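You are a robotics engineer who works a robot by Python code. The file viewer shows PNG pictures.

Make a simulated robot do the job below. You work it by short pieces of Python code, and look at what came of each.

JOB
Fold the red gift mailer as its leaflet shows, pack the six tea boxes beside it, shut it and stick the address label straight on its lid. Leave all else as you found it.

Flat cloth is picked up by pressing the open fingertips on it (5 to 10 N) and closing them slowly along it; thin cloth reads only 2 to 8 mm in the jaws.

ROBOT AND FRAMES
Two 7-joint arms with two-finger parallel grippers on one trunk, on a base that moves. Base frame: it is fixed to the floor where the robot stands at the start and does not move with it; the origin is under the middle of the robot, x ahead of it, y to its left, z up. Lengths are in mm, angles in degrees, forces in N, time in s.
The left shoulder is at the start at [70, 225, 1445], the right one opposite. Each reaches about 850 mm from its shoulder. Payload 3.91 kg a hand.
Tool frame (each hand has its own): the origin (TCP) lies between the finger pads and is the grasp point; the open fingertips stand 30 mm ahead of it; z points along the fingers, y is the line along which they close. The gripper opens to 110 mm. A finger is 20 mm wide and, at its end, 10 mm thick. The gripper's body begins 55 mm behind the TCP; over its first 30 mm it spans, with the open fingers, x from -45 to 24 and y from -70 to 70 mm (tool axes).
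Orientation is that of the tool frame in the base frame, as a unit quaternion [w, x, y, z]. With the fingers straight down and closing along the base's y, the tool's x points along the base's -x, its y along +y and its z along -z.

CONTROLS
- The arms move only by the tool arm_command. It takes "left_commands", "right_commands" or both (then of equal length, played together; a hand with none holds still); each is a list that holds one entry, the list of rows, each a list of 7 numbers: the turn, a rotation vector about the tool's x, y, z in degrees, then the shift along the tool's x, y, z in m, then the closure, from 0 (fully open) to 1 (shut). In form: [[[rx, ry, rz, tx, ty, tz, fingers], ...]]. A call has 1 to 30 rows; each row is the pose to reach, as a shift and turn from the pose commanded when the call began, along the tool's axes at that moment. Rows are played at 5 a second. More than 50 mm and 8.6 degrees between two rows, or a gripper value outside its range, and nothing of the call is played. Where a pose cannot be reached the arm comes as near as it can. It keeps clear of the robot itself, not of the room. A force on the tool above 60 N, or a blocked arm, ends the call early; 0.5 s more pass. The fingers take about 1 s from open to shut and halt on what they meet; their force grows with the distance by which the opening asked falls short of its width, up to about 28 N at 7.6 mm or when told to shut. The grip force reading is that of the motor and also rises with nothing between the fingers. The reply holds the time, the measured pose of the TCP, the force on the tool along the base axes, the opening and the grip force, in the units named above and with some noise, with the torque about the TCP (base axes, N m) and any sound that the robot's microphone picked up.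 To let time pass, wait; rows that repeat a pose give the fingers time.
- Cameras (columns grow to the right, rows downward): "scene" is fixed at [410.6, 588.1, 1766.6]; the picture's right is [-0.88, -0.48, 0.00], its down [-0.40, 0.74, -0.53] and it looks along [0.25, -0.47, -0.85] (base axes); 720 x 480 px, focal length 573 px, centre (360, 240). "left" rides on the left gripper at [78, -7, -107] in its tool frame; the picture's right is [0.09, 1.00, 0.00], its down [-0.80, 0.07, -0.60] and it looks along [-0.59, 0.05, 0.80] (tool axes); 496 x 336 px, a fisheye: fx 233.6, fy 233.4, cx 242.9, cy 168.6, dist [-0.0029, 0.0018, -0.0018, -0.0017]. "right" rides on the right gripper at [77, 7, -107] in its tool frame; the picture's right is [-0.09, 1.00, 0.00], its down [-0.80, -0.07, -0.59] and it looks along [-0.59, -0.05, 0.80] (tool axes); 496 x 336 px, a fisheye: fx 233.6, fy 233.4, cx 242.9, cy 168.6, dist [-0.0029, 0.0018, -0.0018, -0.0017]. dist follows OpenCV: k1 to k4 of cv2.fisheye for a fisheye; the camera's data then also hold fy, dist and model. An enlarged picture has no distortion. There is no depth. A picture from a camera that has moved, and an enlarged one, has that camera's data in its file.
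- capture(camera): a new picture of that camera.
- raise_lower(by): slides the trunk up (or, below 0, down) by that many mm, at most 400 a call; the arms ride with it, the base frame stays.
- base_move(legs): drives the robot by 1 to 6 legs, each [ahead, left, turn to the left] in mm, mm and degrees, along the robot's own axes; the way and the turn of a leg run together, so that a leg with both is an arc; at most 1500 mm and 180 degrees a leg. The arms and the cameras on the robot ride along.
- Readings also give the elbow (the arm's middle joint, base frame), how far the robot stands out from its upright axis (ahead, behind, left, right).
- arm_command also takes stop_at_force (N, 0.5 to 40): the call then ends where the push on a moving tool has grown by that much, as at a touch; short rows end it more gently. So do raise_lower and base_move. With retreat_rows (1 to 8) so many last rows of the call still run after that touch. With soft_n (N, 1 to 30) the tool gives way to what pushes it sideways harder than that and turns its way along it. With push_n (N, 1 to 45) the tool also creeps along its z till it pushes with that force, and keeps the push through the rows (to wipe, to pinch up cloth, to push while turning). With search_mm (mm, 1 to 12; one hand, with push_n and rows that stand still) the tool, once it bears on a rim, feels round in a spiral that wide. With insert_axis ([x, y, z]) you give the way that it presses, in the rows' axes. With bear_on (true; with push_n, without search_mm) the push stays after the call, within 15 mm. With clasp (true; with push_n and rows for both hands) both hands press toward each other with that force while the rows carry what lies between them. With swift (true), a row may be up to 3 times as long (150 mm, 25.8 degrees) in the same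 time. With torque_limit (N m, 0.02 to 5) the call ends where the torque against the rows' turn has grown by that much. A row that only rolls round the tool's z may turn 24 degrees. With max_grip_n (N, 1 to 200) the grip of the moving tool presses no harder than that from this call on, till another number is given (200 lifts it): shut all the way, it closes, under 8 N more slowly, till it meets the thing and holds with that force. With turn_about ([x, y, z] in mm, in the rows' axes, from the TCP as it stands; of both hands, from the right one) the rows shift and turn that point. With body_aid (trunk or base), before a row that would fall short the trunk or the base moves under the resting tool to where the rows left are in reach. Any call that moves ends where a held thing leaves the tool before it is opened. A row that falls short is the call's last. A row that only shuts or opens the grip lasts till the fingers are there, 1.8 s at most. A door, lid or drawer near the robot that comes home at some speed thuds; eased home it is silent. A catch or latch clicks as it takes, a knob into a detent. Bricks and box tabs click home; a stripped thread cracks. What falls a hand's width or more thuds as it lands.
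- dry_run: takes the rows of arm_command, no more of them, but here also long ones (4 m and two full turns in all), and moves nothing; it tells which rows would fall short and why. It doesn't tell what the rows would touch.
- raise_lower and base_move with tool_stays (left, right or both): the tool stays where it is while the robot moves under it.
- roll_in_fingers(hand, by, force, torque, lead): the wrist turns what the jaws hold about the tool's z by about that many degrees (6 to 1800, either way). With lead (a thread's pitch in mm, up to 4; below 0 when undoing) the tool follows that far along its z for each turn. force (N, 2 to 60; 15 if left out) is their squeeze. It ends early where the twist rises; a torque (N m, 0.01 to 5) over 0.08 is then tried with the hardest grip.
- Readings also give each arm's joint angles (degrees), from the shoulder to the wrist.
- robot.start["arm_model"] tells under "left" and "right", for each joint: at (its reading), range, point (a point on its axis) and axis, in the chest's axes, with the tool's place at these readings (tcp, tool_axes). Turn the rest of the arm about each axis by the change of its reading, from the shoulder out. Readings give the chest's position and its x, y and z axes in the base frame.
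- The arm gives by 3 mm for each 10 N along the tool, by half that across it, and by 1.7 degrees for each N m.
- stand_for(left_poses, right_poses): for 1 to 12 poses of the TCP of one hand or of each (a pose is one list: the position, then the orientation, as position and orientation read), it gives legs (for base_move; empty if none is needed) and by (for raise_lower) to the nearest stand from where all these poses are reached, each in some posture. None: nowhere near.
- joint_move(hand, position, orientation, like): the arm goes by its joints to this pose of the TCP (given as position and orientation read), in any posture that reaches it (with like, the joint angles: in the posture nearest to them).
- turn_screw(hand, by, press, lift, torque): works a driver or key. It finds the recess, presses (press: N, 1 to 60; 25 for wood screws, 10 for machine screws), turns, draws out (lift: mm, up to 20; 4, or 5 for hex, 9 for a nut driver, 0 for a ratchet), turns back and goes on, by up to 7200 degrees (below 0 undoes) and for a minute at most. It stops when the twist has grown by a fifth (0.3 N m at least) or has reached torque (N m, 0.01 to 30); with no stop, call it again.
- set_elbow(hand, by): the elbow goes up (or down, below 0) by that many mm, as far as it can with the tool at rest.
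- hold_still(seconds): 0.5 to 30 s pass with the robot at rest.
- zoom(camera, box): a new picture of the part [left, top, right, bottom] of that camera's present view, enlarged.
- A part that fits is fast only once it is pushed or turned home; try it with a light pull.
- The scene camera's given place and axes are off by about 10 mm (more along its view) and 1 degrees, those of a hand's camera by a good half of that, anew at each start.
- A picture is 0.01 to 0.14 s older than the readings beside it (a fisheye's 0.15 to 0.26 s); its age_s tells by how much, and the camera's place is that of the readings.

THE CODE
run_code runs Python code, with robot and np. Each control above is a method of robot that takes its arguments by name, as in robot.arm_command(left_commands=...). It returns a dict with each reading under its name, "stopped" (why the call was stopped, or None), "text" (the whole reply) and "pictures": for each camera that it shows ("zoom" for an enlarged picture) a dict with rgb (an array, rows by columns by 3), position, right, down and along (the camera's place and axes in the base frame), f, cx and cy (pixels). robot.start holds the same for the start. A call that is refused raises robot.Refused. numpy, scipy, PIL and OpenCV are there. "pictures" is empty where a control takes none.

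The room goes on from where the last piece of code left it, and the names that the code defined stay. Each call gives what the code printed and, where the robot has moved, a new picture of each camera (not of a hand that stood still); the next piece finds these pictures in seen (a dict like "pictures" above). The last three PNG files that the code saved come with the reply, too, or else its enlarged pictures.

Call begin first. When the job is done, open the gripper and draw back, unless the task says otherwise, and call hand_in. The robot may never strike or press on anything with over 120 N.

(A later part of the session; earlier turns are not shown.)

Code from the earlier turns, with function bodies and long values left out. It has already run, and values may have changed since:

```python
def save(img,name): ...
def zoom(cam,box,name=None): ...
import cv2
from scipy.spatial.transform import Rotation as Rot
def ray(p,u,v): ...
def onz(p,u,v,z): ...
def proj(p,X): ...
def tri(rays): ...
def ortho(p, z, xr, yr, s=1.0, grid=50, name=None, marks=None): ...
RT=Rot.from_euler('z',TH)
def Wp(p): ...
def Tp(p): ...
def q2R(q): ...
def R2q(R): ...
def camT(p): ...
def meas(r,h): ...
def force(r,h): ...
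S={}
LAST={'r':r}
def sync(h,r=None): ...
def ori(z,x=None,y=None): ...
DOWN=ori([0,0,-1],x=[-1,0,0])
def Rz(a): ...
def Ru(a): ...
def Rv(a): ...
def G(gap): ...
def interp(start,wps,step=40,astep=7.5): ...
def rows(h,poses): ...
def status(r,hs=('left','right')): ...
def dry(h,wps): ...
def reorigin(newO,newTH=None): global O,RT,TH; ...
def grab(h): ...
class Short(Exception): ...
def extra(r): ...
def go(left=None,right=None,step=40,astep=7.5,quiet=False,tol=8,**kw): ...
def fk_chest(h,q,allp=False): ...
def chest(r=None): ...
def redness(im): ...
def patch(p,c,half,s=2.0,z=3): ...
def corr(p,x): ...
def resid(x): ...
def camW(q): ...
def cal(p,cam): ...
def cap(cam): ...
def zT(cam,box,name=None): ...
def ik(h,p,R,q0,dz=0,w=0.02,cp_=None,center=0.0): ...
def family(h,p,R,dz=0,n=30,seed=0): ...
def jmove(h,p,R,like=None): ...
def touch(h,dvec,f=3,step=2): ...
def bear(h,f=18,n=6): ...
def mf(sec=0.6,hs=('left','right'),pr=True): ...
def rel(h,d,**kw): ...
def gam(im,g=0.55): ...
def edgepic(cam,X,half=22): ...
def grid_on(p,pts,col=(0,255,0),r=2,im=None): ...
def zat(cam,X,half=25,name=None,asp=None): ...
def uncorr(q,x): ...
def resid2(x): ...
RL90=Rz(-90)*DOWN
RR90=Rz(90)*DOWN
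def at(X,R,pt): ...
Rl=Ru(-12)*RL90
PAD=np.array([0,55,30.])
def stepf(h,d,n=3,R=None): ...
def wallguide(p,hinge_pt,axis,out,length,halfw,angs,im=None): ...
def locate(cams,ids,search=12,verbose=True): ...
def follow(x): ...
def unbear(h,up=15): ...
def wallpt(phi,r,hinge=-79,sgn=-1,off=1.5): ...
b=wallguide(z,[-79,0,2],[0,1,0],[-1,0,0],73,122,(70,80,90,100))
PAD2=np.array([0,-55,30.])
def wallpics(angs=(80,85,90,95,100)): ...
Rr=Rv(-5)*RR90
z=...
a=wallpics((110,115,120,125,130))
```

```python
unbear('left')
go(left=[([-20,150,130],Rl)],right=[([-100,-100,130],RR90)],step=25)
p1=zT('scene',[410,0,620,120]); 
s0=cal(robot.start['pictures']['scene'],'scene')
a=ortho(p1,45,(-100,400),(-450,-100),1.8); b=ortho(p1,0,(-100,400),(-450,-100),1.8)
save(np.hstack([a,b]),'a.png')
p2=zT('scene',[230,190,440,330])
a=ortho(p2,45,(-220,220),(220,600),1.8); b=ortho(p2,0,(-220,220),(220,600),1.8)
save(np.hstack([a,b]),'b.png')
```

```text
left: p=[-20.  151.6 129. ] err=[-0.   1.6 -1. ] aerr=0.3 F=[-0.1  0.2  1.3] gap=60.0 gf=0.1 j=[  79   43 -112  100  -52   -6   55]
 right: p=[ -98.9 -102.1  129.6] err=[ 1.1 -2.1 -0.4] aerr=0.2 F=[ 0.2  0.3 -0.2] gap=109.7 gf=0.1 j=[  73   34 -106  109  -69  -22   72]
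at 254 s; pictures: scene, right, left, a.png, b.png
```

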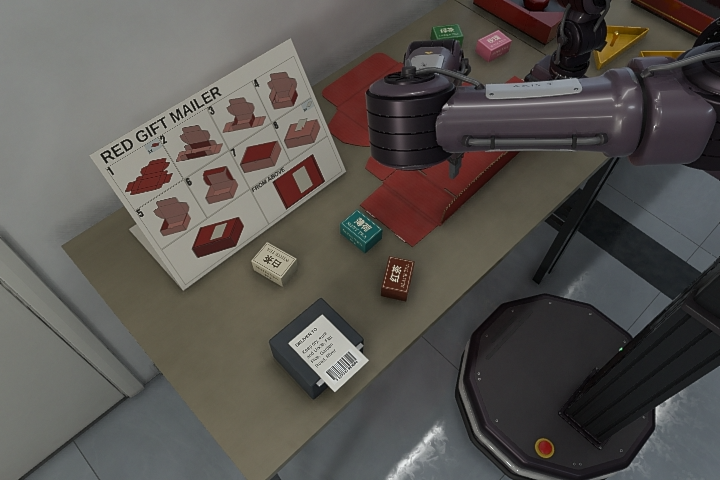

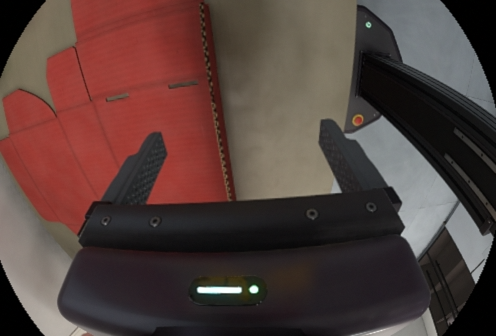

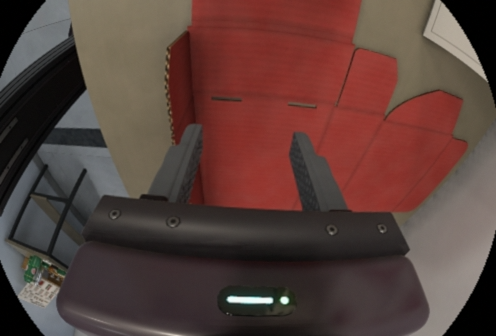

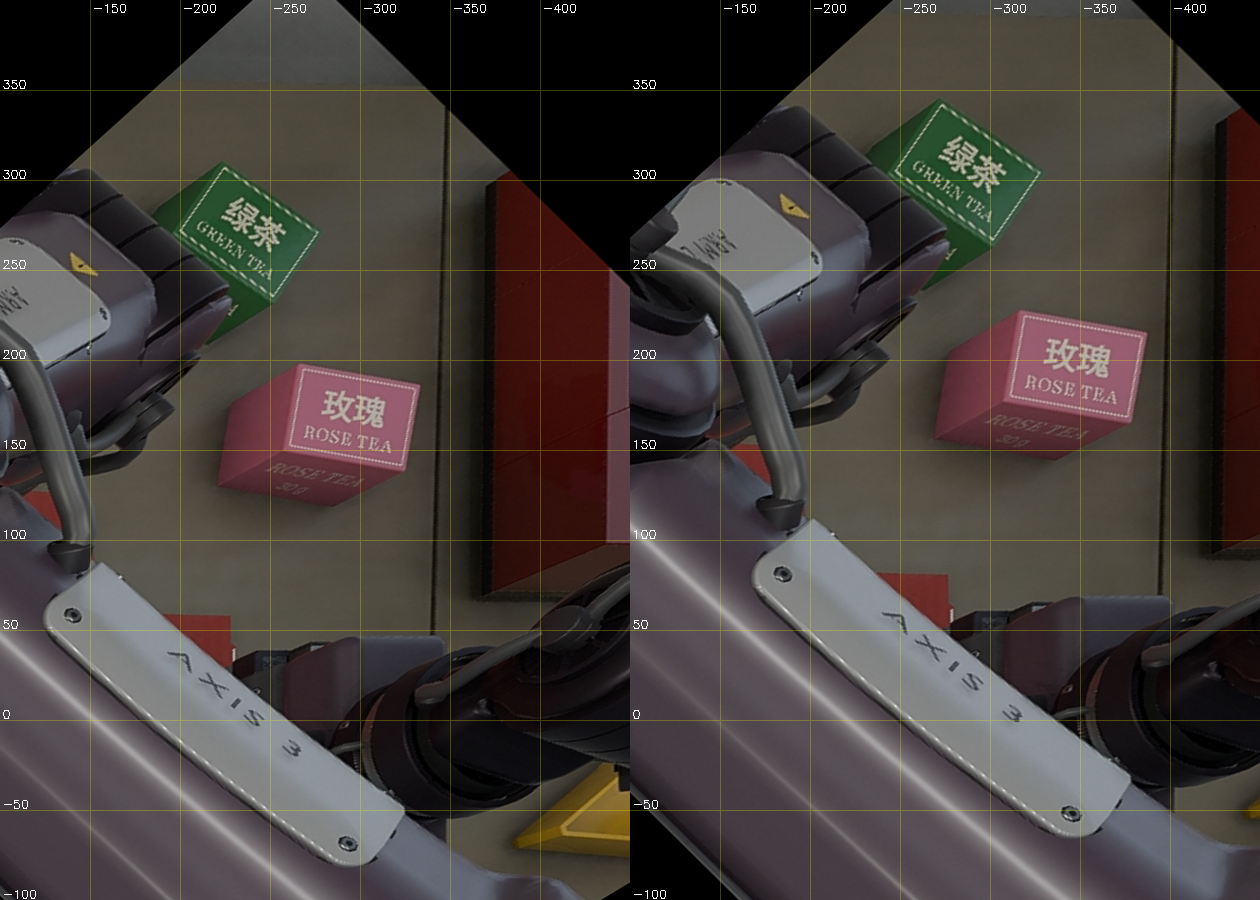

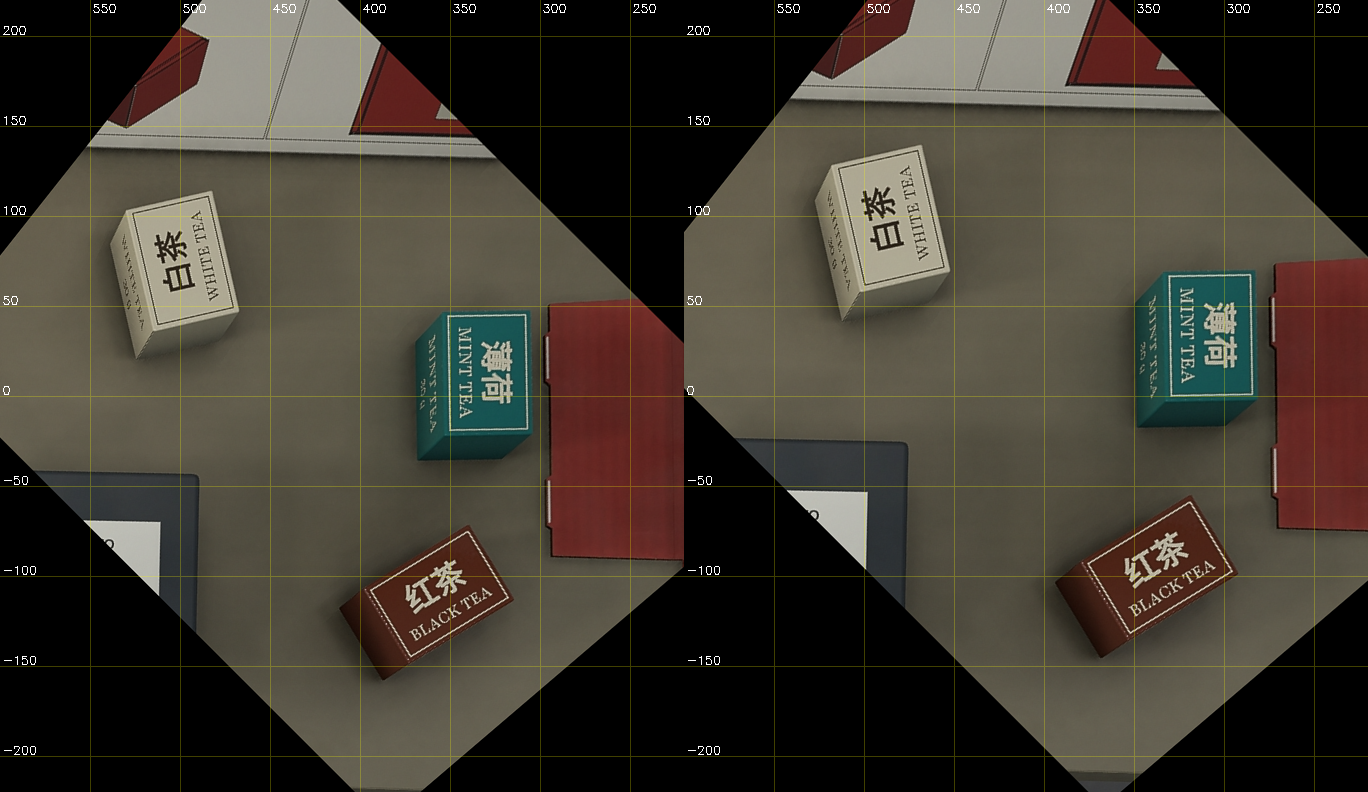

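```python
def lidpt(phi,r,v,bend=0):
    a=np.radians(phi); b=np.radians(phi+bend)
    return np.array([79+73*np.cos(a)+(r-73)*np.cos(b),v,1.5+73*np.sin(a)+(r-73)*np.sin(b)])
def scoop_path(yaw):
    pad=PAD2 if yaw==0 else PAD; B=Rz(yaw)*DOWN; out=[]
    for phi,bend,v,tilt,roll in ((0,0,-180,5,0),(8,4,-177,25,0),(15,8,-160,55,15),(35,15,-130,65,40),(70,18,-105,75,70),(100,18,-105,80,80),(124,18,-105,80,90)):
        R=Rv(-roll)*Ru(tilt)*B; out.append((at(lidpt(phi,157,v,bend),R,pad),R))
    return out
def trace(h,wps,q0,cp_=None,center=0.02):
    q=np.array(q0,float)
    for p,R in [w[:2] for w in wps]:
        q,e,m,pts=ik(h,p,R,q,cp_=cp_,center=center); print('  ',p,np.round(q).astype(int),'err',round(e,1),'marg',round(m),'elb',pts[3],'wr',pts[4])
cp,cM=chest(); print(cp)
for d in ([110,0,-60],[130,-40,-60]):
  for yaw in (0,180):
    print(d,yaw); trace('right',scoop_path(yaw),[60,20,-90,60,-50,-20,120 if yaw==0 else -60],cp_=cp+d)
```

```text
[-448.8   14.3  574. ]
[110, 0, -60] 0
   [ 236.  -127.8   36.2] [ 66  14 -87  42 -68  -8 114] err 0.0 marg 16 elb [  -4.7 -270.8  395.9] wr [ 240.2 -160.4  298.6]
   [ 233.5 -139.8   79.6] [ 65  28 -79  53 -67   7 109] err 0.0 marg 17 elb [ -27.7 -339.5  399. ] wr [ 230.6 -244.   322.8]
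   [ 210.7 -153.   113.4] [ 50  45 -67  67 -50  30  96] err 0.0 marg 34 elb [-100.3 -412.9  372.8] wr [ 161.1 -340.4  283.2]
   [ 152.6 -133.9  155.6] [ 31  58 -57  91 -29  32  84] err 0.0 marg 53 elb [-178.8 -458.7  369.6] wr [  63.5 -346.5  268.1]
   [  49.7 -119.7  174.9] [ 15  68 -58 105  -7  42  58] err 0.0 marg 39 elb [-235.2 -484.7  391.3] wr [ -39.7 -345.7  236.1]
   [ -31.6 -125.   157.9] [  8  73 -64 109  -2  49  42] err 0.0 marg 35 elb [-255.5 -494.2  409.1] wr [-101.8 -353.6  213.5]
   [ -87.4 -125.   113.7] [  3  70 -69 104   2  53  24] err 0.0 marg 40 elb [-265.7 -488.1  392.8] wr [-152.6 -351.8  168.7]
[110, 0, -60] 180
   [ 236.  -127.8   36.2] [ 67  14 -89  42 -68  -6 -65] err 0.0 marg 16 elb [  -3.4 -271.2  398.9] wr [ 239.4 -158.5  299.1]
   [ 233.5 -139.8   79.6] [ 66  28 -83  54 -65   9 -69] err 0.0 marg 19 elb [ -25.8 -341.3  405.2] wr [ 229.  -241.4  323.6]
   [ 210.7 -153.   113.4] [ 52  46 -72  68 -46  32 -81] err 0.0 marg 38 elb [ -98.2 -416.5  380.8] wr [ 158.7 -338.4  283.2]
   [ 152.6 -133.9  155.6] [ 35  59 -64  91 -24  33 -93] err 0.0 marg 53 elb [-173.6 -462.4  379.9] wr [  61.5 -345.5  267.4]
   [  49.7 -119.7  174.9] [  21   69  -67  105   -2   42 -120] err 0.0 marg 39 elb [-226.1 -487.   400.2] wr [ -41.4 -345.3  234.6]
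   [ -31.6 -125.   157.9] [  16   74  -74  108    4   49 -136] err 0.0 marg 36 elb [-244.7 -495.6  415.8] wr [-103.8 -353.3  211.9]
   [ -87.4 -125.   113.7] [  13   71  -83  104   10   53 -151] err 0.0 marg 21 elb [-249.2 -489.5  398.6] wr [-156.5 -351.4  166.4]
[130, -40, -60] 0
   [ 236.  -127.8   36.2] [ 65  13 -86  48 -69 -12 120] err 0.0 marg 15 elb [  13.2 -306.   388.9] wr [ 243.8 -164.5  297.3]
   [ 233.5 -139.8   79.6] [ 61  28 -75  61 -67   0 114] err 0.0 marg 17 elb [ -14.3 -378.5  384.8] wr [ 233.3 -251.4  319.9]
   [ 210.7 -153.   113.4] [ 45  45 -63  75 -48  23 100] err 0.0 marg 36 elb [ -91.9 -453.1  359.8] wr [ 161.2 -348.2  278.8]
   [ 152.6 -133.9  155.6] [ 28  56 -57  97 -26  26  85] err 0.0 marg 47 elb [-163.6 -494.3  359.5] wr [  65.6 -353.3  263.6]
   [  49.7 -119.7  174.9] [ 14  65 -60 110  -6  36  56] err 0.0 marg 34 elb [-215.7 -519.   379.3] wr [ -35.9 -352.5  232.5]
   [ -31.6 -125.   157.9] [  7  70 -65 112  -2  43  38] err 0.0 marg 32 elb [-236.3 -528.6  394.9] wr [ -97.5 -360.6  210.2]
   [ -87.4 -125.   113.7] [  2  67 -71 107   2  48  21] err 0.0 marg 37 elb [-248.2 -521.3  378.2] wr [-148.5 -358.5  165.6]
[130, -40, -60] 180
   [ 236.  -127.8   36.2] [ 66  13 -88  48 -68 -10 -59] err 0.0 marg 16 elb [  15.  -306.3  393.1] wr [ 242.7 -162.3  298. ]
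   [ 233.5 -139.8   79.6] [ 63  28 -80  62 -64   3 -64] err 0.0 marg 20 elb [ -10.9 -381.1  394.1] wr [ 231.3 -248.2  321.3]
   [ 210.7 -153.   113.4] [ 48  46 -69  76 -43  25 -77] err 0.0 marg 41 elb [ -87.8 -457.7  370.5] wr [ 158.8 -346.2  279.1]
   [ 152.6 -133.9  155.6] [ 33  58 -65  97 -21  27 -92] err 0.0 marg 47 elb [-155.7 -499.   372.3] wr [  63.8 -352.3  263.1]
   [  49.7 -119.7  174.9] [  21   67  -70  110   -1   36 -122] err 0.0 marg 34 elb [-203.7 -522.   389.7] wr [ -37.5 -352.1  231.2]
   [ -31.6 -125.   157.9] [  16   71  -77  112    4   43 -139] err 0.0 marg 32 elb [-221.9 -530.5  402.9] wr [ -99.5 -360.3  208.9]
   [ -87.4 -125.   113.7] [  16   68  -89  107   13   47 -154] err 0.0 marg 18 elb [-222.4 -523.1  385.8] wr [-153.  -358.1  163.1]
at 254 s; pictures: none, as the robot has not moved
```

```python
def body(legs=None,by=None,**kw):
    r=robot.base_move(legs=legs,**kw) if legs is not None else robot.raise_lower(by=by,**kw)
    LAST['r']=r; print(extra(r),r['stopped'],r['robot x, y, heading'],chest(r)[0]); sync('left');sync('right'); status(r); return r
go(left=[([-50,150,170],Rl)],right=[([-50,-150,170],RR90)],step=25,quiet=True)
body(by=-50); body(legs=[[120,0,0]])
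RR180=Rz(180)*DOWN
go(right=[([150,-150,120],Rz(135)*DOWN),([200,-135,100],RR180)],step=25,astep=6)
go(left=[([-15,70,130],Rz(-45)*DOWN),([-15,50,120],Rz(-10)*DOWN,G(90))],step=25,astep=6)
```

```text
[] None [160.1, -130.6, -17.3] [-448.6   13.6  528.3]
 left: p=[-49.7 151.4 118.1] err=[0. 0. 0.] aerr=0.0 F=[-0.2 -0.2 -0.8] gap=60.0 gf=0.0 j=[  83   48 -111  110  -55   -8   59]
 right: p=[ -49.5 -150.5  119.8] err=[0. 0. 0.] aerr=0.0 F=[0.3 0.4 0.7] gap=109.7 gf=0.1 j=[  79   42 -105  106  -71  -14   63]
[] None [273.1, -165.1, -17.2] [-327.4   11.4  529.5]
 left: p=[ 70.3 150.  120. ] err=[0. 0. 0.] aerr=0.0 F=[ 0.1  0.  -0.3] gap=60.0 gf=0.1 j=[  83   48 -111  110  -55   -8   59]
 right: p=[  72.3 -152.9  119.2] err=[0. 0. 0.] aerr=0.0 F=[-0.7 -0.1  0.1] gap=109.7 gf=0.0 j=[  79   42 -105  106  -71  -14   63]
 right: p=[ 199.2 -133.8   99.8] err=[-0.8  1.2 -0.2] aerr=0.3 F=[ 0.2 -0.4 -0.2] gap=109.7 gf=0.1 j=[  86   22 -118   74  -61    5  -37]
 left: p=[-16.1  48.9 119.1] err=[-1.1 -1.1 -0.9] aerr=0.3 F=[-0.6  0.1  0.1] gap=90.0 gf=0.1 j=[  77   22 -106  113  -75  -20  172]
at 266 s; pictures: scene, right, left
```

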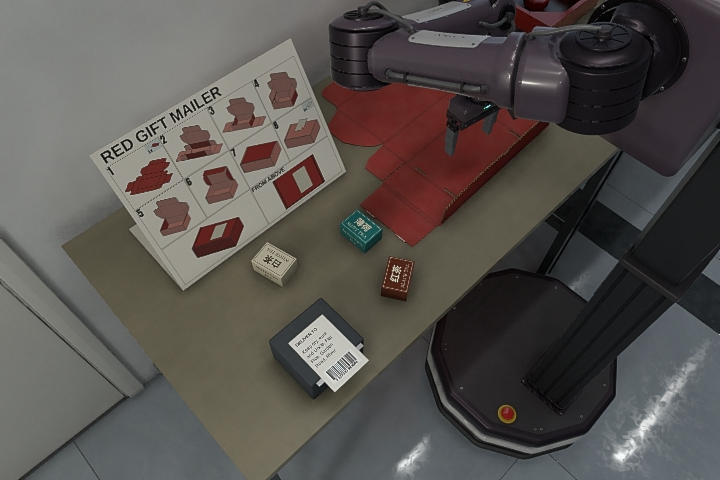

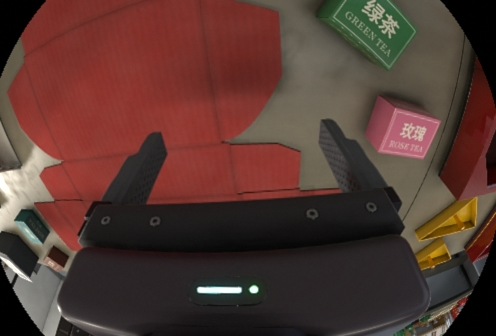

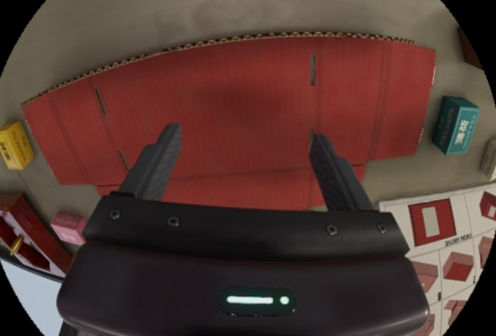

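```python
Rl=Rz(-30)*DOWN
go(left=[([-18,50,110],Rl),([-18,50,45],Rl)],step=20)
touch('left',[0,0,-20]); bear('left',25,8)
pR=cap('right'); ortho(pR,3,(60,330),(-330,0),2.5,name='a.png',grid=20)
xb=locate([pR,cap('left')],[0,1,2,3,11,13,15,19,25])
```

```text
left: p=[-16.1  49.9  43.7] err=[ 1.9 -0.1 -1.3] aerr=0.3 F=[-1.1 -0.2  0.9] gap=90.0 gf=0.0 j=[  71   19 -114  103  -64  -24  143]
  >> ["stopped in row 8 (left hand): the force on the tool changed by as much as was asked; the commanded pose now lies on the row's line, as far along as the tool got"]
 left: p=[-18.   49.4  32.9] err=[0. 0. 0.] aerr=0.0 F=[-0.1  0.4  0.2] gap=90.0 gf=0.1 j=[  70   18 -115  102  -62  -25  142]
  >> []
 left: p=[-18.4  49.   32.5] err=[0. 0. 0.] aerr=0.0 F=[-1.5  3.9 23.7] gap=90.0 gf=0.1 j=[  70   18 -115  101  -62  -25  142]
  lm 11 [ 132.3 -192.7] [7. 2.] 1.0
  lm 13 [ 274.6 -174.6] [6.  4.5] 1.0
  lm 19 [ 152.8 -115.9] [6.5 0.5] 0.98
  lm 25 [ 144.4 -170.3] [7. 2.] 1.0
  lm 1 [-42.3 117.5] [ 0.5 -2.5] 0.95
blank at [3.12, -1.48, 1.23] rms 0.62 5
at 271 s; pictures: scene, left, a.png
```

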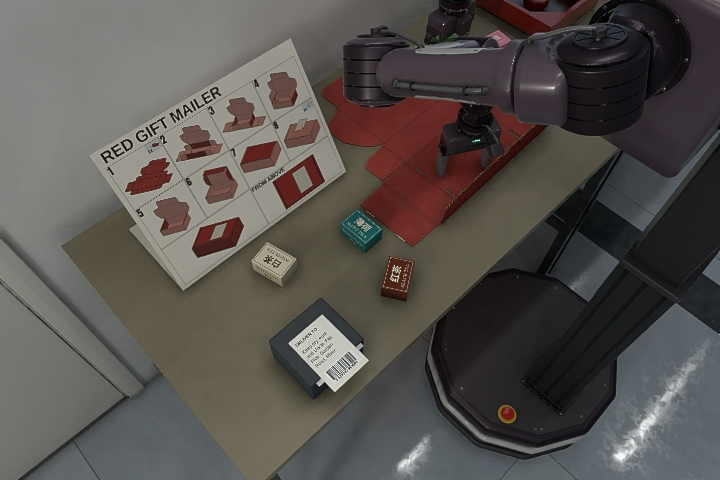

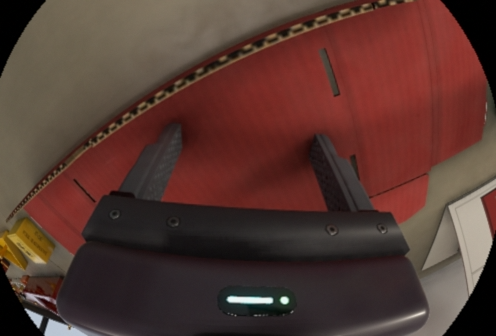

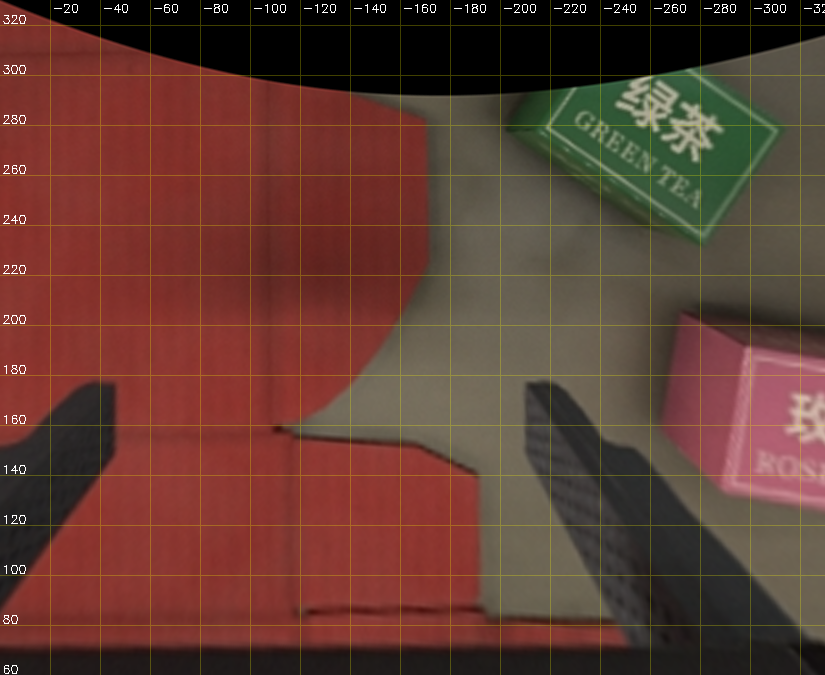

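```python
follow(xb)
def seat(h,R,pad,X0,d,P=4,maxn=14,first=4):
    # pad tip at X0 (a few mm outside the edge), down to the table, then slide along d until the push is P
    d=np.array(d,float)
    go(**{h:[(at([X0[0],X0[1],25],R,pad),R),(at([X0[0],X0[1],6],R,pad),R)]},step=15,astep=5,quiet=True)
    r=touch(h,[0,0,-10],f=2.5,step=1); S[h][1]=S[h][1]
    for i in range(5):
        f=stepf(h,[0,0,-0.4])
        if f[2]>1.0: break
    f=stepf(h,d*first+[0,0,0.25]); 
    for i in range(maxn):
        f=stepf(h,d*1.0+[0,0,0.25*(f[2]>2.5)-0.25*(f[2]<0.4)]); X=meas(LAST['r'],h)[0]+R.apply(pad)
        if -f@d>P: break
    print('seated',f,X); return f
Rr=Ru(5)*RR180
go(right=[(at([245,-184,50],Rr,PAD),Rr)],step=20,astep=5)
f=seat('right',Rr,PAD,[245,-184],[0,1,0],P=4.5)
def tipX(h,pad): 
    P,R=meas(LAST['r'],h); return P+R.apply(pad)
def padto(h,pad,X,R,n=3,step=3,astep=3):
    X0=S[h][0]+S[h][1].apply(pad); R0=S[h][1]; rv=(R*R0.inv()).as_rotvec()
    k=max(1,int(np.ceil(np.linalg.norm(np.array(X)-X0)/step)),int(np.ceil(np.degrees(np.linalg.norm(rv))/astep)))
    wps=[]
    for i in range(1,k+1):
        Ri=Rot.from_rotvec(rv*i/k)*R0; wps.append((at(X0+(np.array(X)-X0)*i/k,Ri,pad),Ri))
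    r=go(**{h:wps+[wps[-1]]*n},quiet=True,tol=15)
    key=h+'_mean force'; return RT.inv().apply(r[key]) if key in r else force(r,h)
X0=S['right'][0]+S['right'][1].apply(PAD); dv=0
for hh,tilt in ((4,5),(9,7),(15,12),(22,20),(30,30),(38,42)):
    X=X0+[-hh*hh/400,dv+hh*0.03,hh]; f=padto('right',PAD,X,Ru(tilt)*RR180); print(hh,tilt,f,tipX('right',PAD))
    if -f[1]<0.4: break
    dv+=np.clip((3+f[1])*0.5,-1,1)
zT('right',[250,40,420,210],'a.png')
```

```text
right: p=[ 243.8 -132.8   84.6] err=[-1.2 -1.  -0.1] aerr=0.1 F=[-1.1  0.3 -0.1] gap=109.7 gf=0.0 j=[  83   15 -120   56  -56   15  -45]
  >> ["stopped in row 6 (right hand): the force on the tool changed by as much as was asked; the commanded pose now lies on the row's line, as far along as the tool got"]
 right: p=[ 243.9 -130.6   36.8] err=[0. 0. 0.] aerr=0.0 F=[-0.1 -0.3  1.1] gap=109.7 gf=0.0 j=[  77   10 -122   46  -52   17  -48]
seated [ 0.2 -5.   1.8] [ 244.3 -176.1    0.3]
4 5 [ 0.1 -5.1 -0.2] [ 243.9 -176.7    5.2]
9 7 [-0.3 -0.2  0.4] [ 243.8 -174.2   10. ]
at 286 s; pictures: scene, right, a.png
```

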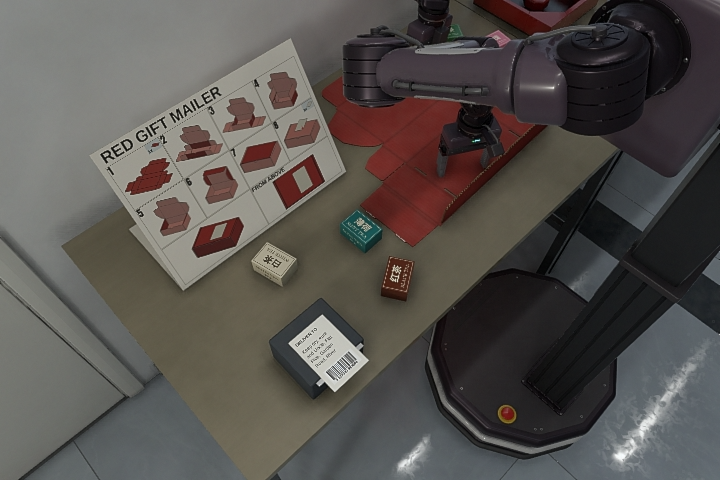

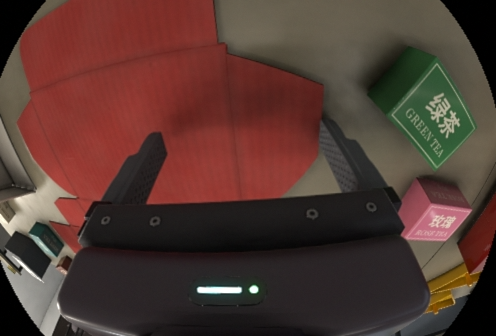

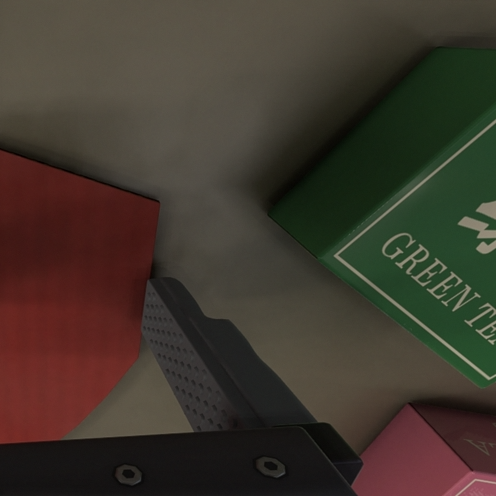

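```python
Rr=Ru(4)*RR180
go(right=[(at([245,-184,10],Rr,PAD),Rr)],step=5,quiet=True)
f=seat('right',Rr,PAD,[245,-184],[0,1,0],P=4)
ims=[zT('right',[290,90,370,170])['rgb']]
X0=S['right'][0]+S['right'][1].apply(PAD); dv=0
for hh,tilt in ((3,4),(6,4),(10,6),(15,10),(22,18),(30,28),(38,40)):
    X=X0+[-hh*hh/400,dv+hh*0.03,hh]; f=padto('right',PAD,X,Ru(tilt)*RR180); print(hh,tilt,f,tipX('right',PAD))
    ims.append(zT('right',[290,90,370,170])['rgb'])
    if -f[1]<0.4: break
    dv+=np.clip((3.5+f[1])*0.4,-0.7,0.7)
def sheet(ims,name,n=4,sc=0.7):
    ims=[cv2.resize(i,None,fx=sc,fy=sc,interpolation=cv2.INTER_AREA) for i in ims]
    while len(ims)%n and len(ims)>n: ims.append(np.zeros_like(ims[0]))
    save(np.vstack([np.hstack(ims[i:i+n]) for i in range(0,len(ims),n)]),name)
sheet(ims,'a.png')
```

```text
>> ["stopped in row 6 (right hand): the force on the tool changed by as much as was asked; the commanded pose now lies on the row's line, as far along as the tool got"]
 right: p=[ 245.  -130.4   35.5] err=[0. 0. 0.] aerr=0.0 F=[-0.6 -0.2 -0.2] gap=109.6 gf=0.1 j=[  77   10 -122   45  -53   17  -48]
seated [ 0.4 -5.2  1.5] [ 245.7 -175.6    0.6]
3 4 [ 0.7 -4.9  0. ] [ 243.7 -175.6    1.9]
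6 4 [ 1.8 -4.7 -0.5] [ 245.1 -175.7    5.8]
10 6 [ 0.5 -3.7 -0.4] [ 244.8 -176.    11.1]
15 10 [ 0.8 -3.5 -0.3] [ 245.4 -174.6   14.1]
22 18 [-0.1 -2.7 -0.8] [ 243.9 -174.6   22.7]
30 28 [ 0.1 -0.4 -0.1] [ 242.6 -173.1   29.9]
at 307 s; pictures: scene, right, a.png
```

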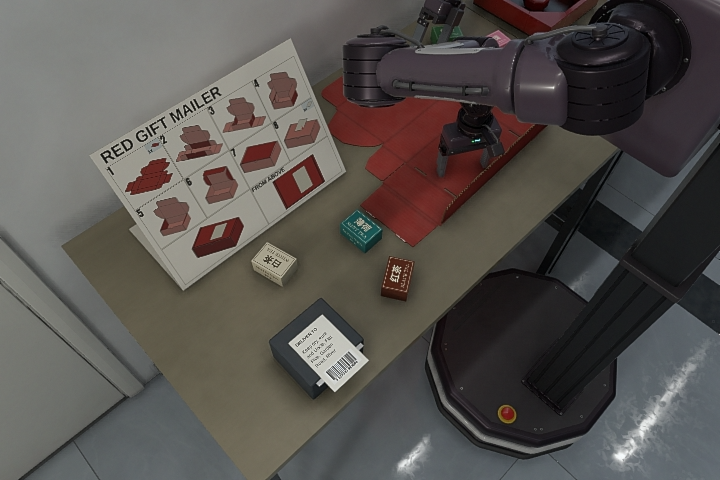

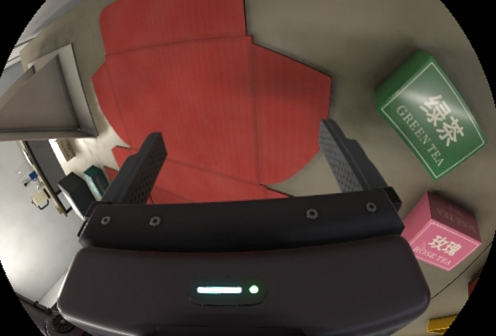

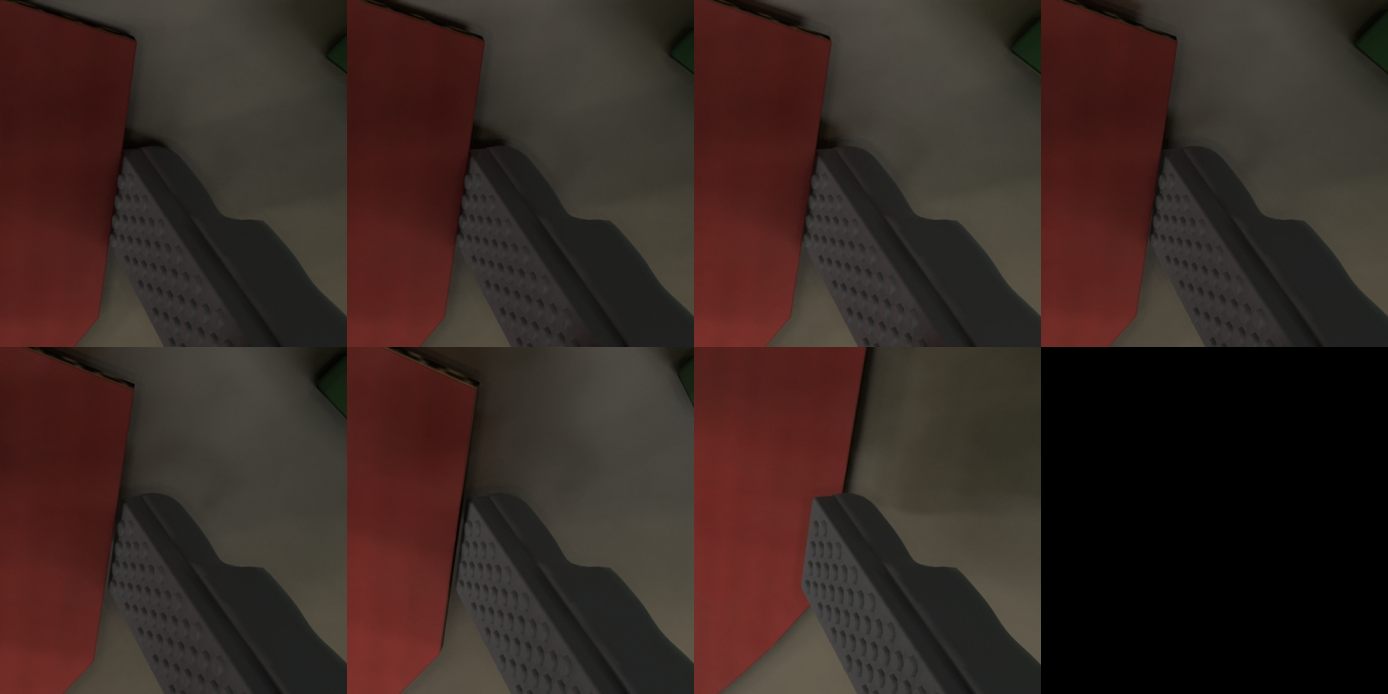

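```python
Rr=Ru(4)*RR180
go(right=[(at([243,-186,30],Rr,PAD),Rr)],step=5,astep=4,quiet=True)
f=seat('right',Rr,PAD,[245,-184],[0,1,0],P=3)
z=zT('right',[270,50,400,180]); 
Xt=tipX('right',PAD)
save(gam(grid_on(z,[[277,Xt[1]+0.5,k] for k in (0,3,6,9,12)],r=1)),'a.png')
```

```text
>> ["stopped in row 7 (right hand): the force on the tool changed by as much as was asked; the commanded pose now lies on the row's line, as far along as the tool got"]
 right: p=[ 245.4 -132.9   36.4] err=[0. 0. 0.] aerr=0.0 F=[0.3 0.2 0.1] gap=109.7 gf=0.0 j=[  76    9 -122   44  -54   16  -49]
seated [ 0.4 -3.   0.4] [ 243.9 -175.7    2. ]
at 322 s; pictures: scene, right, a.png
```

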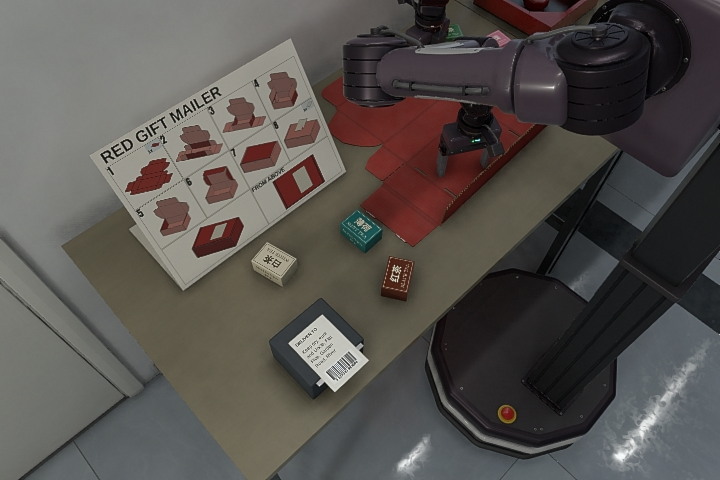

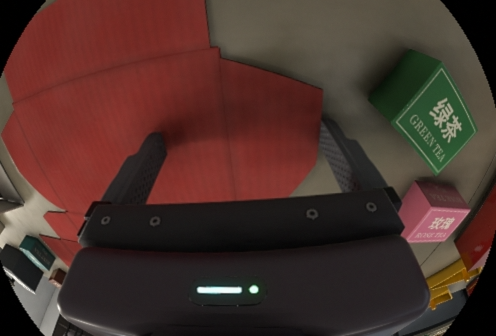

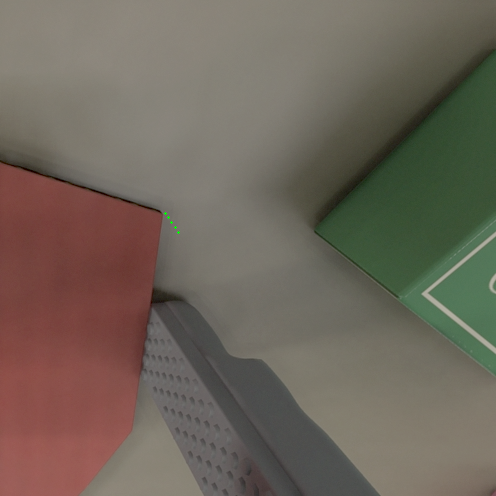

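```python
def pushrows(h,wps,axis_T,n,**kw):
    ax=S[h][1].inv().apply(np.array(axis_T,float))
    R=S[h][1]
    r=robot.arm_command(**{h+'_commands':[rows(h,interp(S[h],wps,step=kw.pop('step',2.5),astep=kw.pop('astep',3)))]},push_n=n,insert_axis=[float(a) for a in ax],**kw)
    LAST['r']=r; print('  >>',extra(r)); sync(h,r); status(r,[h]); return r
p0=S['right'][0].copy()
try:
    r=pushrows('right',[(p0,),(p0,),(p0+[-0.5,0,14],)],[0,1,0],4)
    print(tipX('right',PAD))
except robot.Refused as e: print('refused',e)
z=zT('right',[290,90,370,170],'a.png')
```

```text
>> []
 right: p=[ 244.7 -122.    50.2] err=[0. 0. 0.] aerr=0.0 F=[ 0.7 -3.6 -0.4] gap=110.0 gf=0.8 j=[  78    9 -120   46  -55   15  -48]
[ 244.8 -174.9   16.7]
at 324 s; pictures: scene, right, a.png
```

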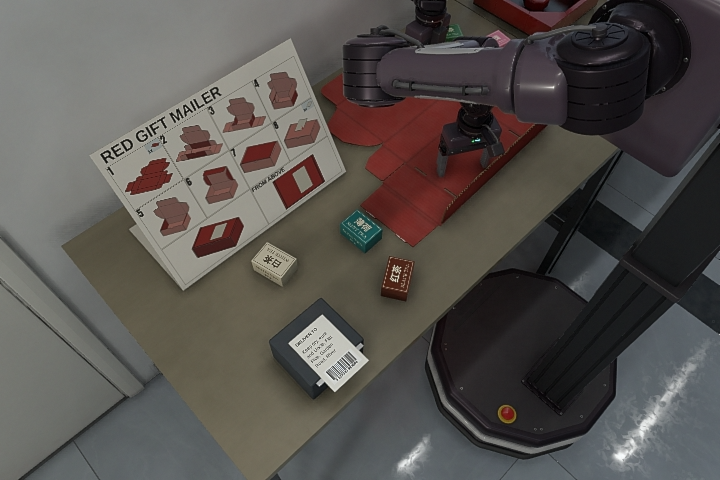

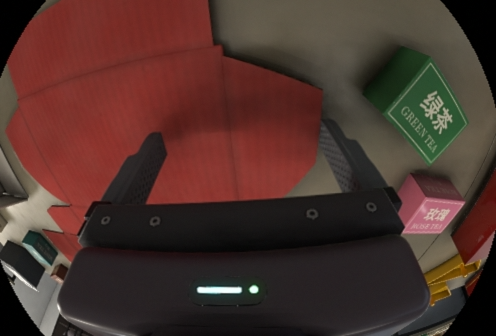

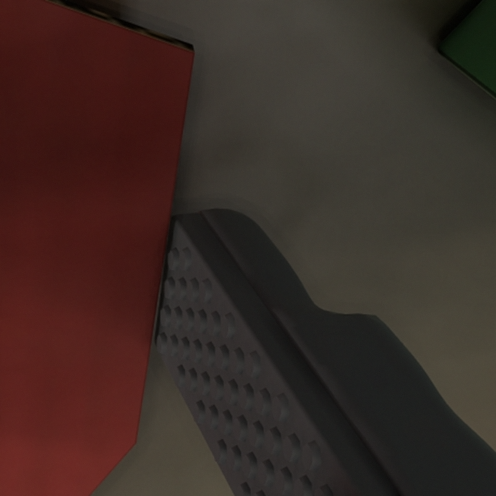

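```python
p0=S['right'][0].copy()
r=pushrows('right',[(p0+[-1.5,1.0,14],),(p0+[-4,3.0,28],)],[0,1,0],3.5)
print(tipX('right',PAD))
z=zT('right',[130,0,400,200],'a.png'); zT('scene',[310,30,520,170],'b.png')
```

```text
>> []
 right: p=[ 239.9 -114.2   76.7] err=[0. 0. 0.] aerr=0.0 F=[-0.7 -0.1 -0.5] gap=109.7 gf=0.0 j=[  82   12 -118   53  -58   13  -45]
[ 239.9 -167.1   43.1]
at 326 s; pictures: scene, right, a.png, b.png
```

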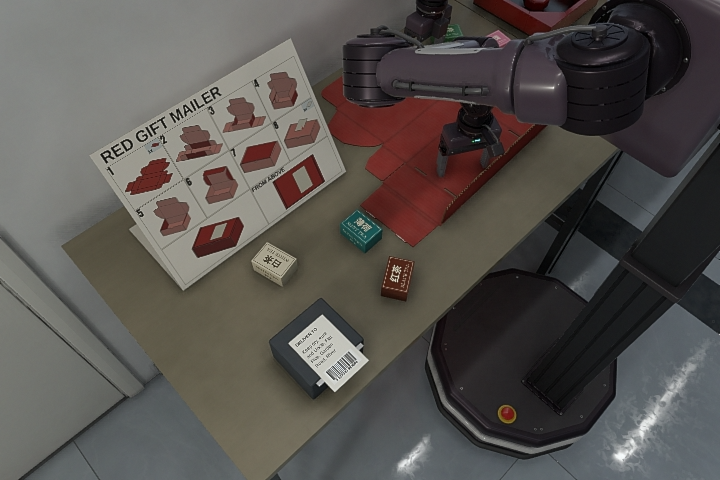

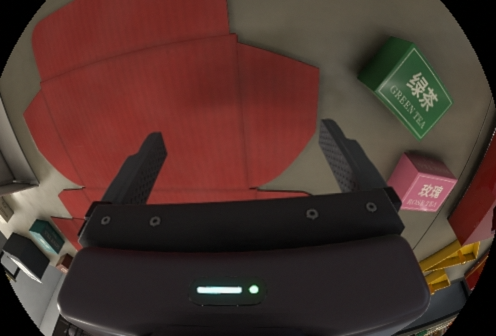

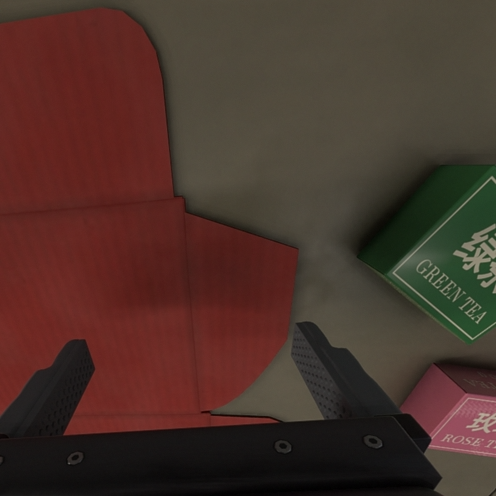

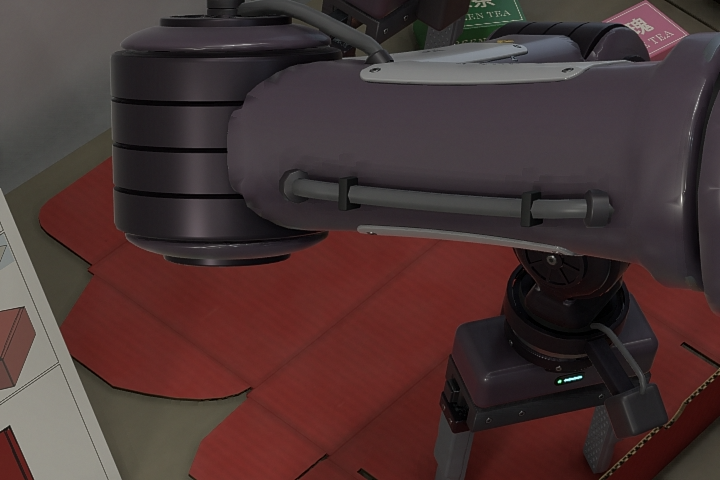

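```python
Rr=Ru(4)*RR180
go(right=[(at([243,-186,42],Rr,PAD),Rr)],step=5,astep=4,quiet=True)
f=seat('right',Rr,PAD,[245,-184],[0,1,0],P=6.5)
def arclift(h,pad,d,L,angs,Pt=6.0,extra=0.02,n=2):
    d=np.array(d,float); R=S[h][1]; X0=S[h][0]+R.apply(pad); c=0
    for ph in angs:
        a=np.radians(ph); rad=np.array(d)*np.cos(a)-np.array([0,0,np.sin(a)])
        X=X0+d*L*(1-np.cos(a))+[0,0,L*np.sin(a)]+rad*(c+extra*ph)
        f=padto(h,pad,X,R,n=n); Pn=-f@rad; print(ph,f,round(Pn,1),tipX(h,pad))
        if -f@d<0.4: return False
        c+=np.clip((Pt-Pn)*0.3,-0.5,0.8)
    return True
ok=arclift('right',PAD,[0,1,0],64,(4,9,15,22,30,37,43))
z=zT('right',[130,0,400,200],'a.png')
```

```text
>> ["stopped in row 7 (right hand): the force on the tool changed by as much as was asked; the commanded pose now lies on the row's line, as far along as the tool got"]
 right: p=[ 245.8 -133.    35. ] err=[0. 0. 0.] aerr=0.0 F=[ 0.2 -0.   0. ] gap=109.7 gf=0.0 j=[  76    9 -121   43  -54   16  -50]
seated [ 0.5 -7.1  1.6] [ 247.5 -175.     0.3]
4 [ 1.9 -6.6  0.6] 6.7 [ 246.3 -173.8    5.7]
9 [ 1.7 -6.5  0.2] 6.5 [ 247.6 -173.7    9.4]
15 [ 0.1  0.  -0.1] -0.1 [ 246.7 -168.7   16.6]
at 348 s; pictures: scene, right, a.png
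```

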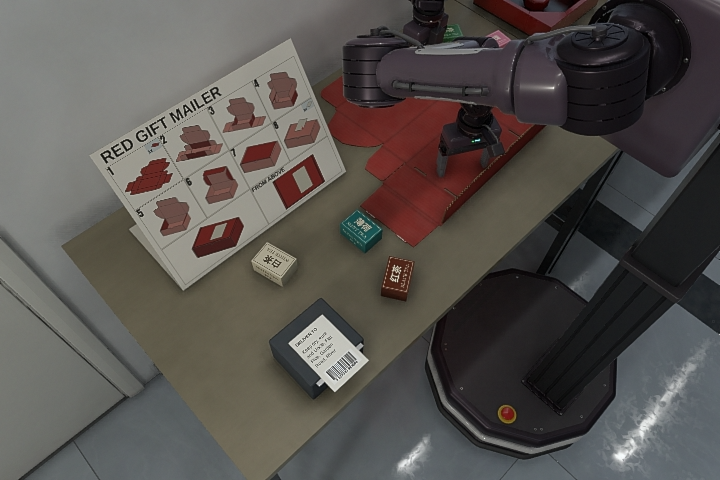

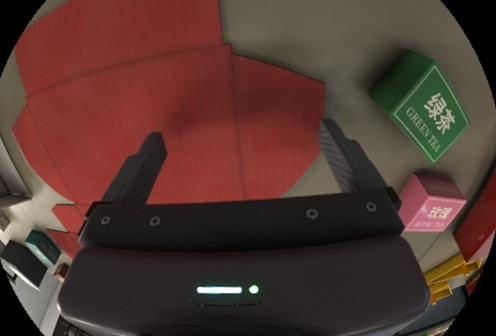

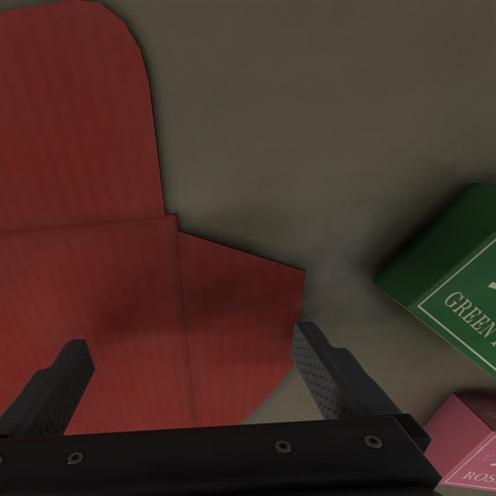

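```python
go(right=[(at([243,-190,40],Rr,PAD),Rr)],step=8,quiet=True)
pR=cap('right'); xb=locate([pR,cap('left')],[0,1,11,13,15,17,19,25])
Rs=Ru(68)*RR180
padto('right',PAD,[240,-205,75],Ru(30)*RR180,step=10,astep=6,n=0)
padto('right',PAD,[240,-205,66],Rs,step=10,astep=6,n=0); status(LAST['r'],['right'])
unbear('left')
go(left=[([-18,50,130],),([-60,0,135],RL90,G(50)),([-79,-30,130],RL90,G(50))],step=20,astep=6)
pL=cap('left'); xb2=locate([pL],[0,1,2,3,5,6,10,22])
```

```text
lm 13 [ 274.6 -174.6] [3.5 3. ] 0.99
  lm 15 [ 302.6 -109.1] [3.5 2.5] 0.99
  lm 19 [ 152.8 -115.9] [ 4.5 -1. ] 0.96
  lm 1 [-42.3 117.5] [-1.  -0.5] 0.96
blank at [1.69, -1.13, 0.75] rms 1.05 4
 right: p=[ 240.4 -210.4  128.5] err=[0.4 1.8 0.3] aerr=0.3 F=[-0.8 -0.2  0.2] gap=109.8 gf=0.1 j=[  66   31 -105   33  -33   77  -64]
 left: p=[-78.7 -31.8 129.7] err=[ 0.3 -1.8 -0.3] aerr=0.5 F=[0.3 0.3 0.4] gap=50.0 gf=0.1 j=[  84    0 -112  111  -71  -13  113]
too few
at 359 s; pictures: scene, right, left
```

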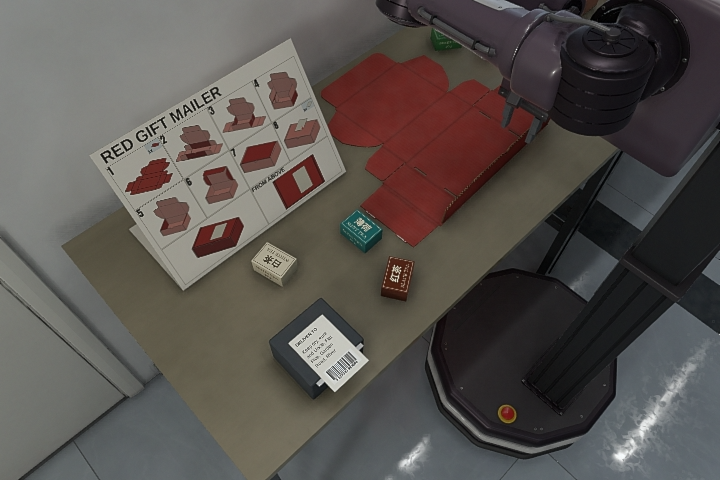

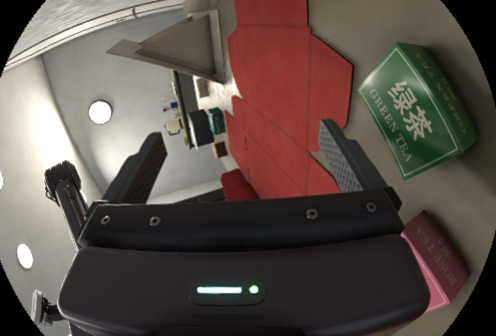

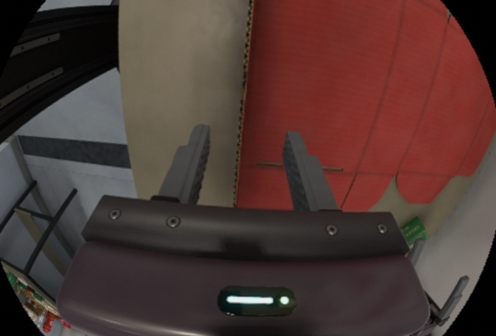

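```python
follow(xb)
def grip(h,gap=None,g=None,n=1,**kw):
    g=G(gap) if g is None else g
    return go(**{h:[(None,None,g)]*n},**kw)
go(left=[([-79,-30,100],RL90),([-79,-30,62],RL90)],step=12)
grip('left',g=1.0,n=3,max_grip_n=25)
def rot_about(p,R,c,Q): return np.array(c)+Q.apply(np.array(p)-np.array(c)),Q*R
pl0,Rl0=S['left'][0].copy(),S['left'][1]
wps=[rot_about(pl0+[0,0,2],Rl0,[0,196,0],Ru(-a)) for a in (0,3,6,9,12,15)]
go(left=wps,step=8,astep=2); mf()
zT('right',[130,0,400,200],'a.png')
```

```text
left: p=[-78.6 -30.9  62.4] err=[ 0.4 -0.9  0.4] aerr=0.2 F=[-0.2 -0.   0.6] gap=50.0 gf=0.1 j=[  77   -2 -120  102  -64  -19  106]
 left: p=[-78.4 -30.8  61.9] err=[ 0.6 -0.8 -0.1] aerr=0.2 F=[ 0.2 -0.8  2.9] gap=2.5 gf=28.3 j=[  77   -3 -120  101  -63  -19  106]
 left: p=[-79.2  -5.9 119.6] err=[-0.2 -0.1 -0.7] aerr=0.1 F=[-0.5  0.6  0.6] gap=2.5 gf=27.7 j=[  84   17 -119  122  -51  -24   99]
   left p [-79.4  -5.6 119.4] cmd [-79.   -5.7 120.3] meanF [-0.41, -0.35, 0.37]
   right p [ 236.9 -213.3  126.7] cmd [ 235.5 -214.2  128.2] meanF [0.07, -0.36, -0.28]
at 366 s; pictures: scene, left, a.png
```

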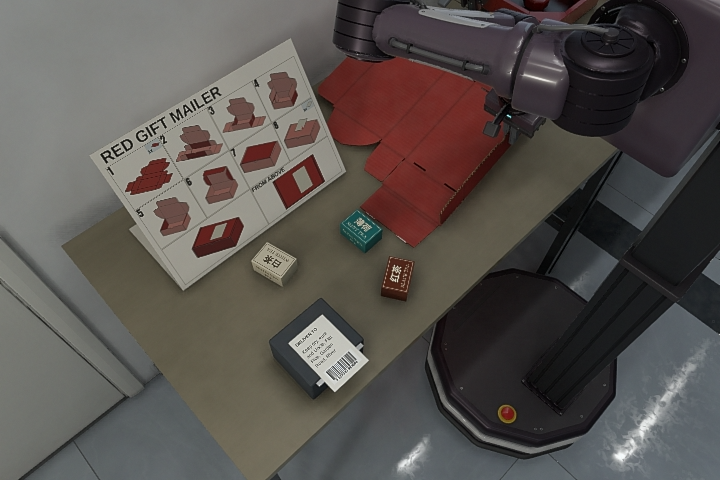

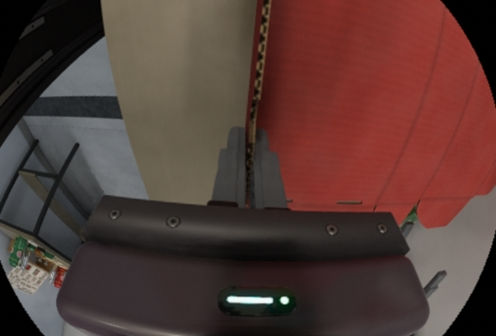

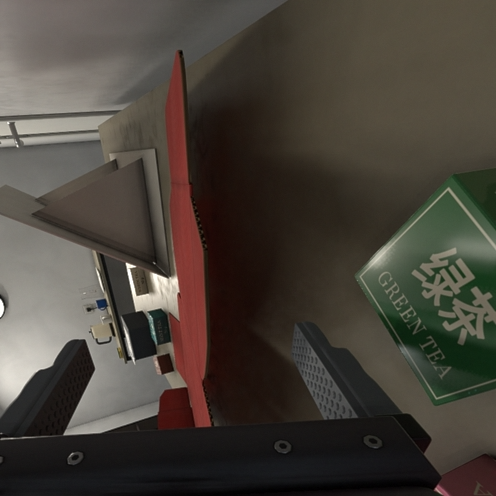

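```python
f=padto('right',PAD,[238,-170,60],Rs,step=8); print(f)
f=padto('right',PAD,[235,-108,57],Ru(70)*RR180,step=8); print(f)
a=zT('right',[130,0,400,200])['rgb']
wps=[rot_about(pl0+[0,0,0.5],Rl0,[0,196,0],Ru(-a_)) for a_ in (12,9,6,3,0)]
go(left=wps,step=6,astep=1.5); mf()
b=zT('right',[130,0,400,200])['rgb']; save(np.hstack([a,b]),'a.png')
```

```text
[ 0.2  0.2 -0.2]
[-0.2  0.3 -0.1]
 left: p=[-79.1 -31.3  61.8] err=[-0.1 -1.3 -0.7] aerr=0.3 F=[-0.7  1.5  0.8] gap=2.5 gf=28.0 j=[  77   -2 -120  102  -64  -19  107]
   left p [-78.9 -31.2  61.8] cmd [-79.  -30.   62.5] meanF [-0.38, -0.02, 1.41]
   right p [ 234.2 -115.4  119.8] cmd [ 235.  -117.4  118.9] meanF [-0.08, -1.09, -0.78]
at 375 s; pictures: scene, right, left, a.png
```

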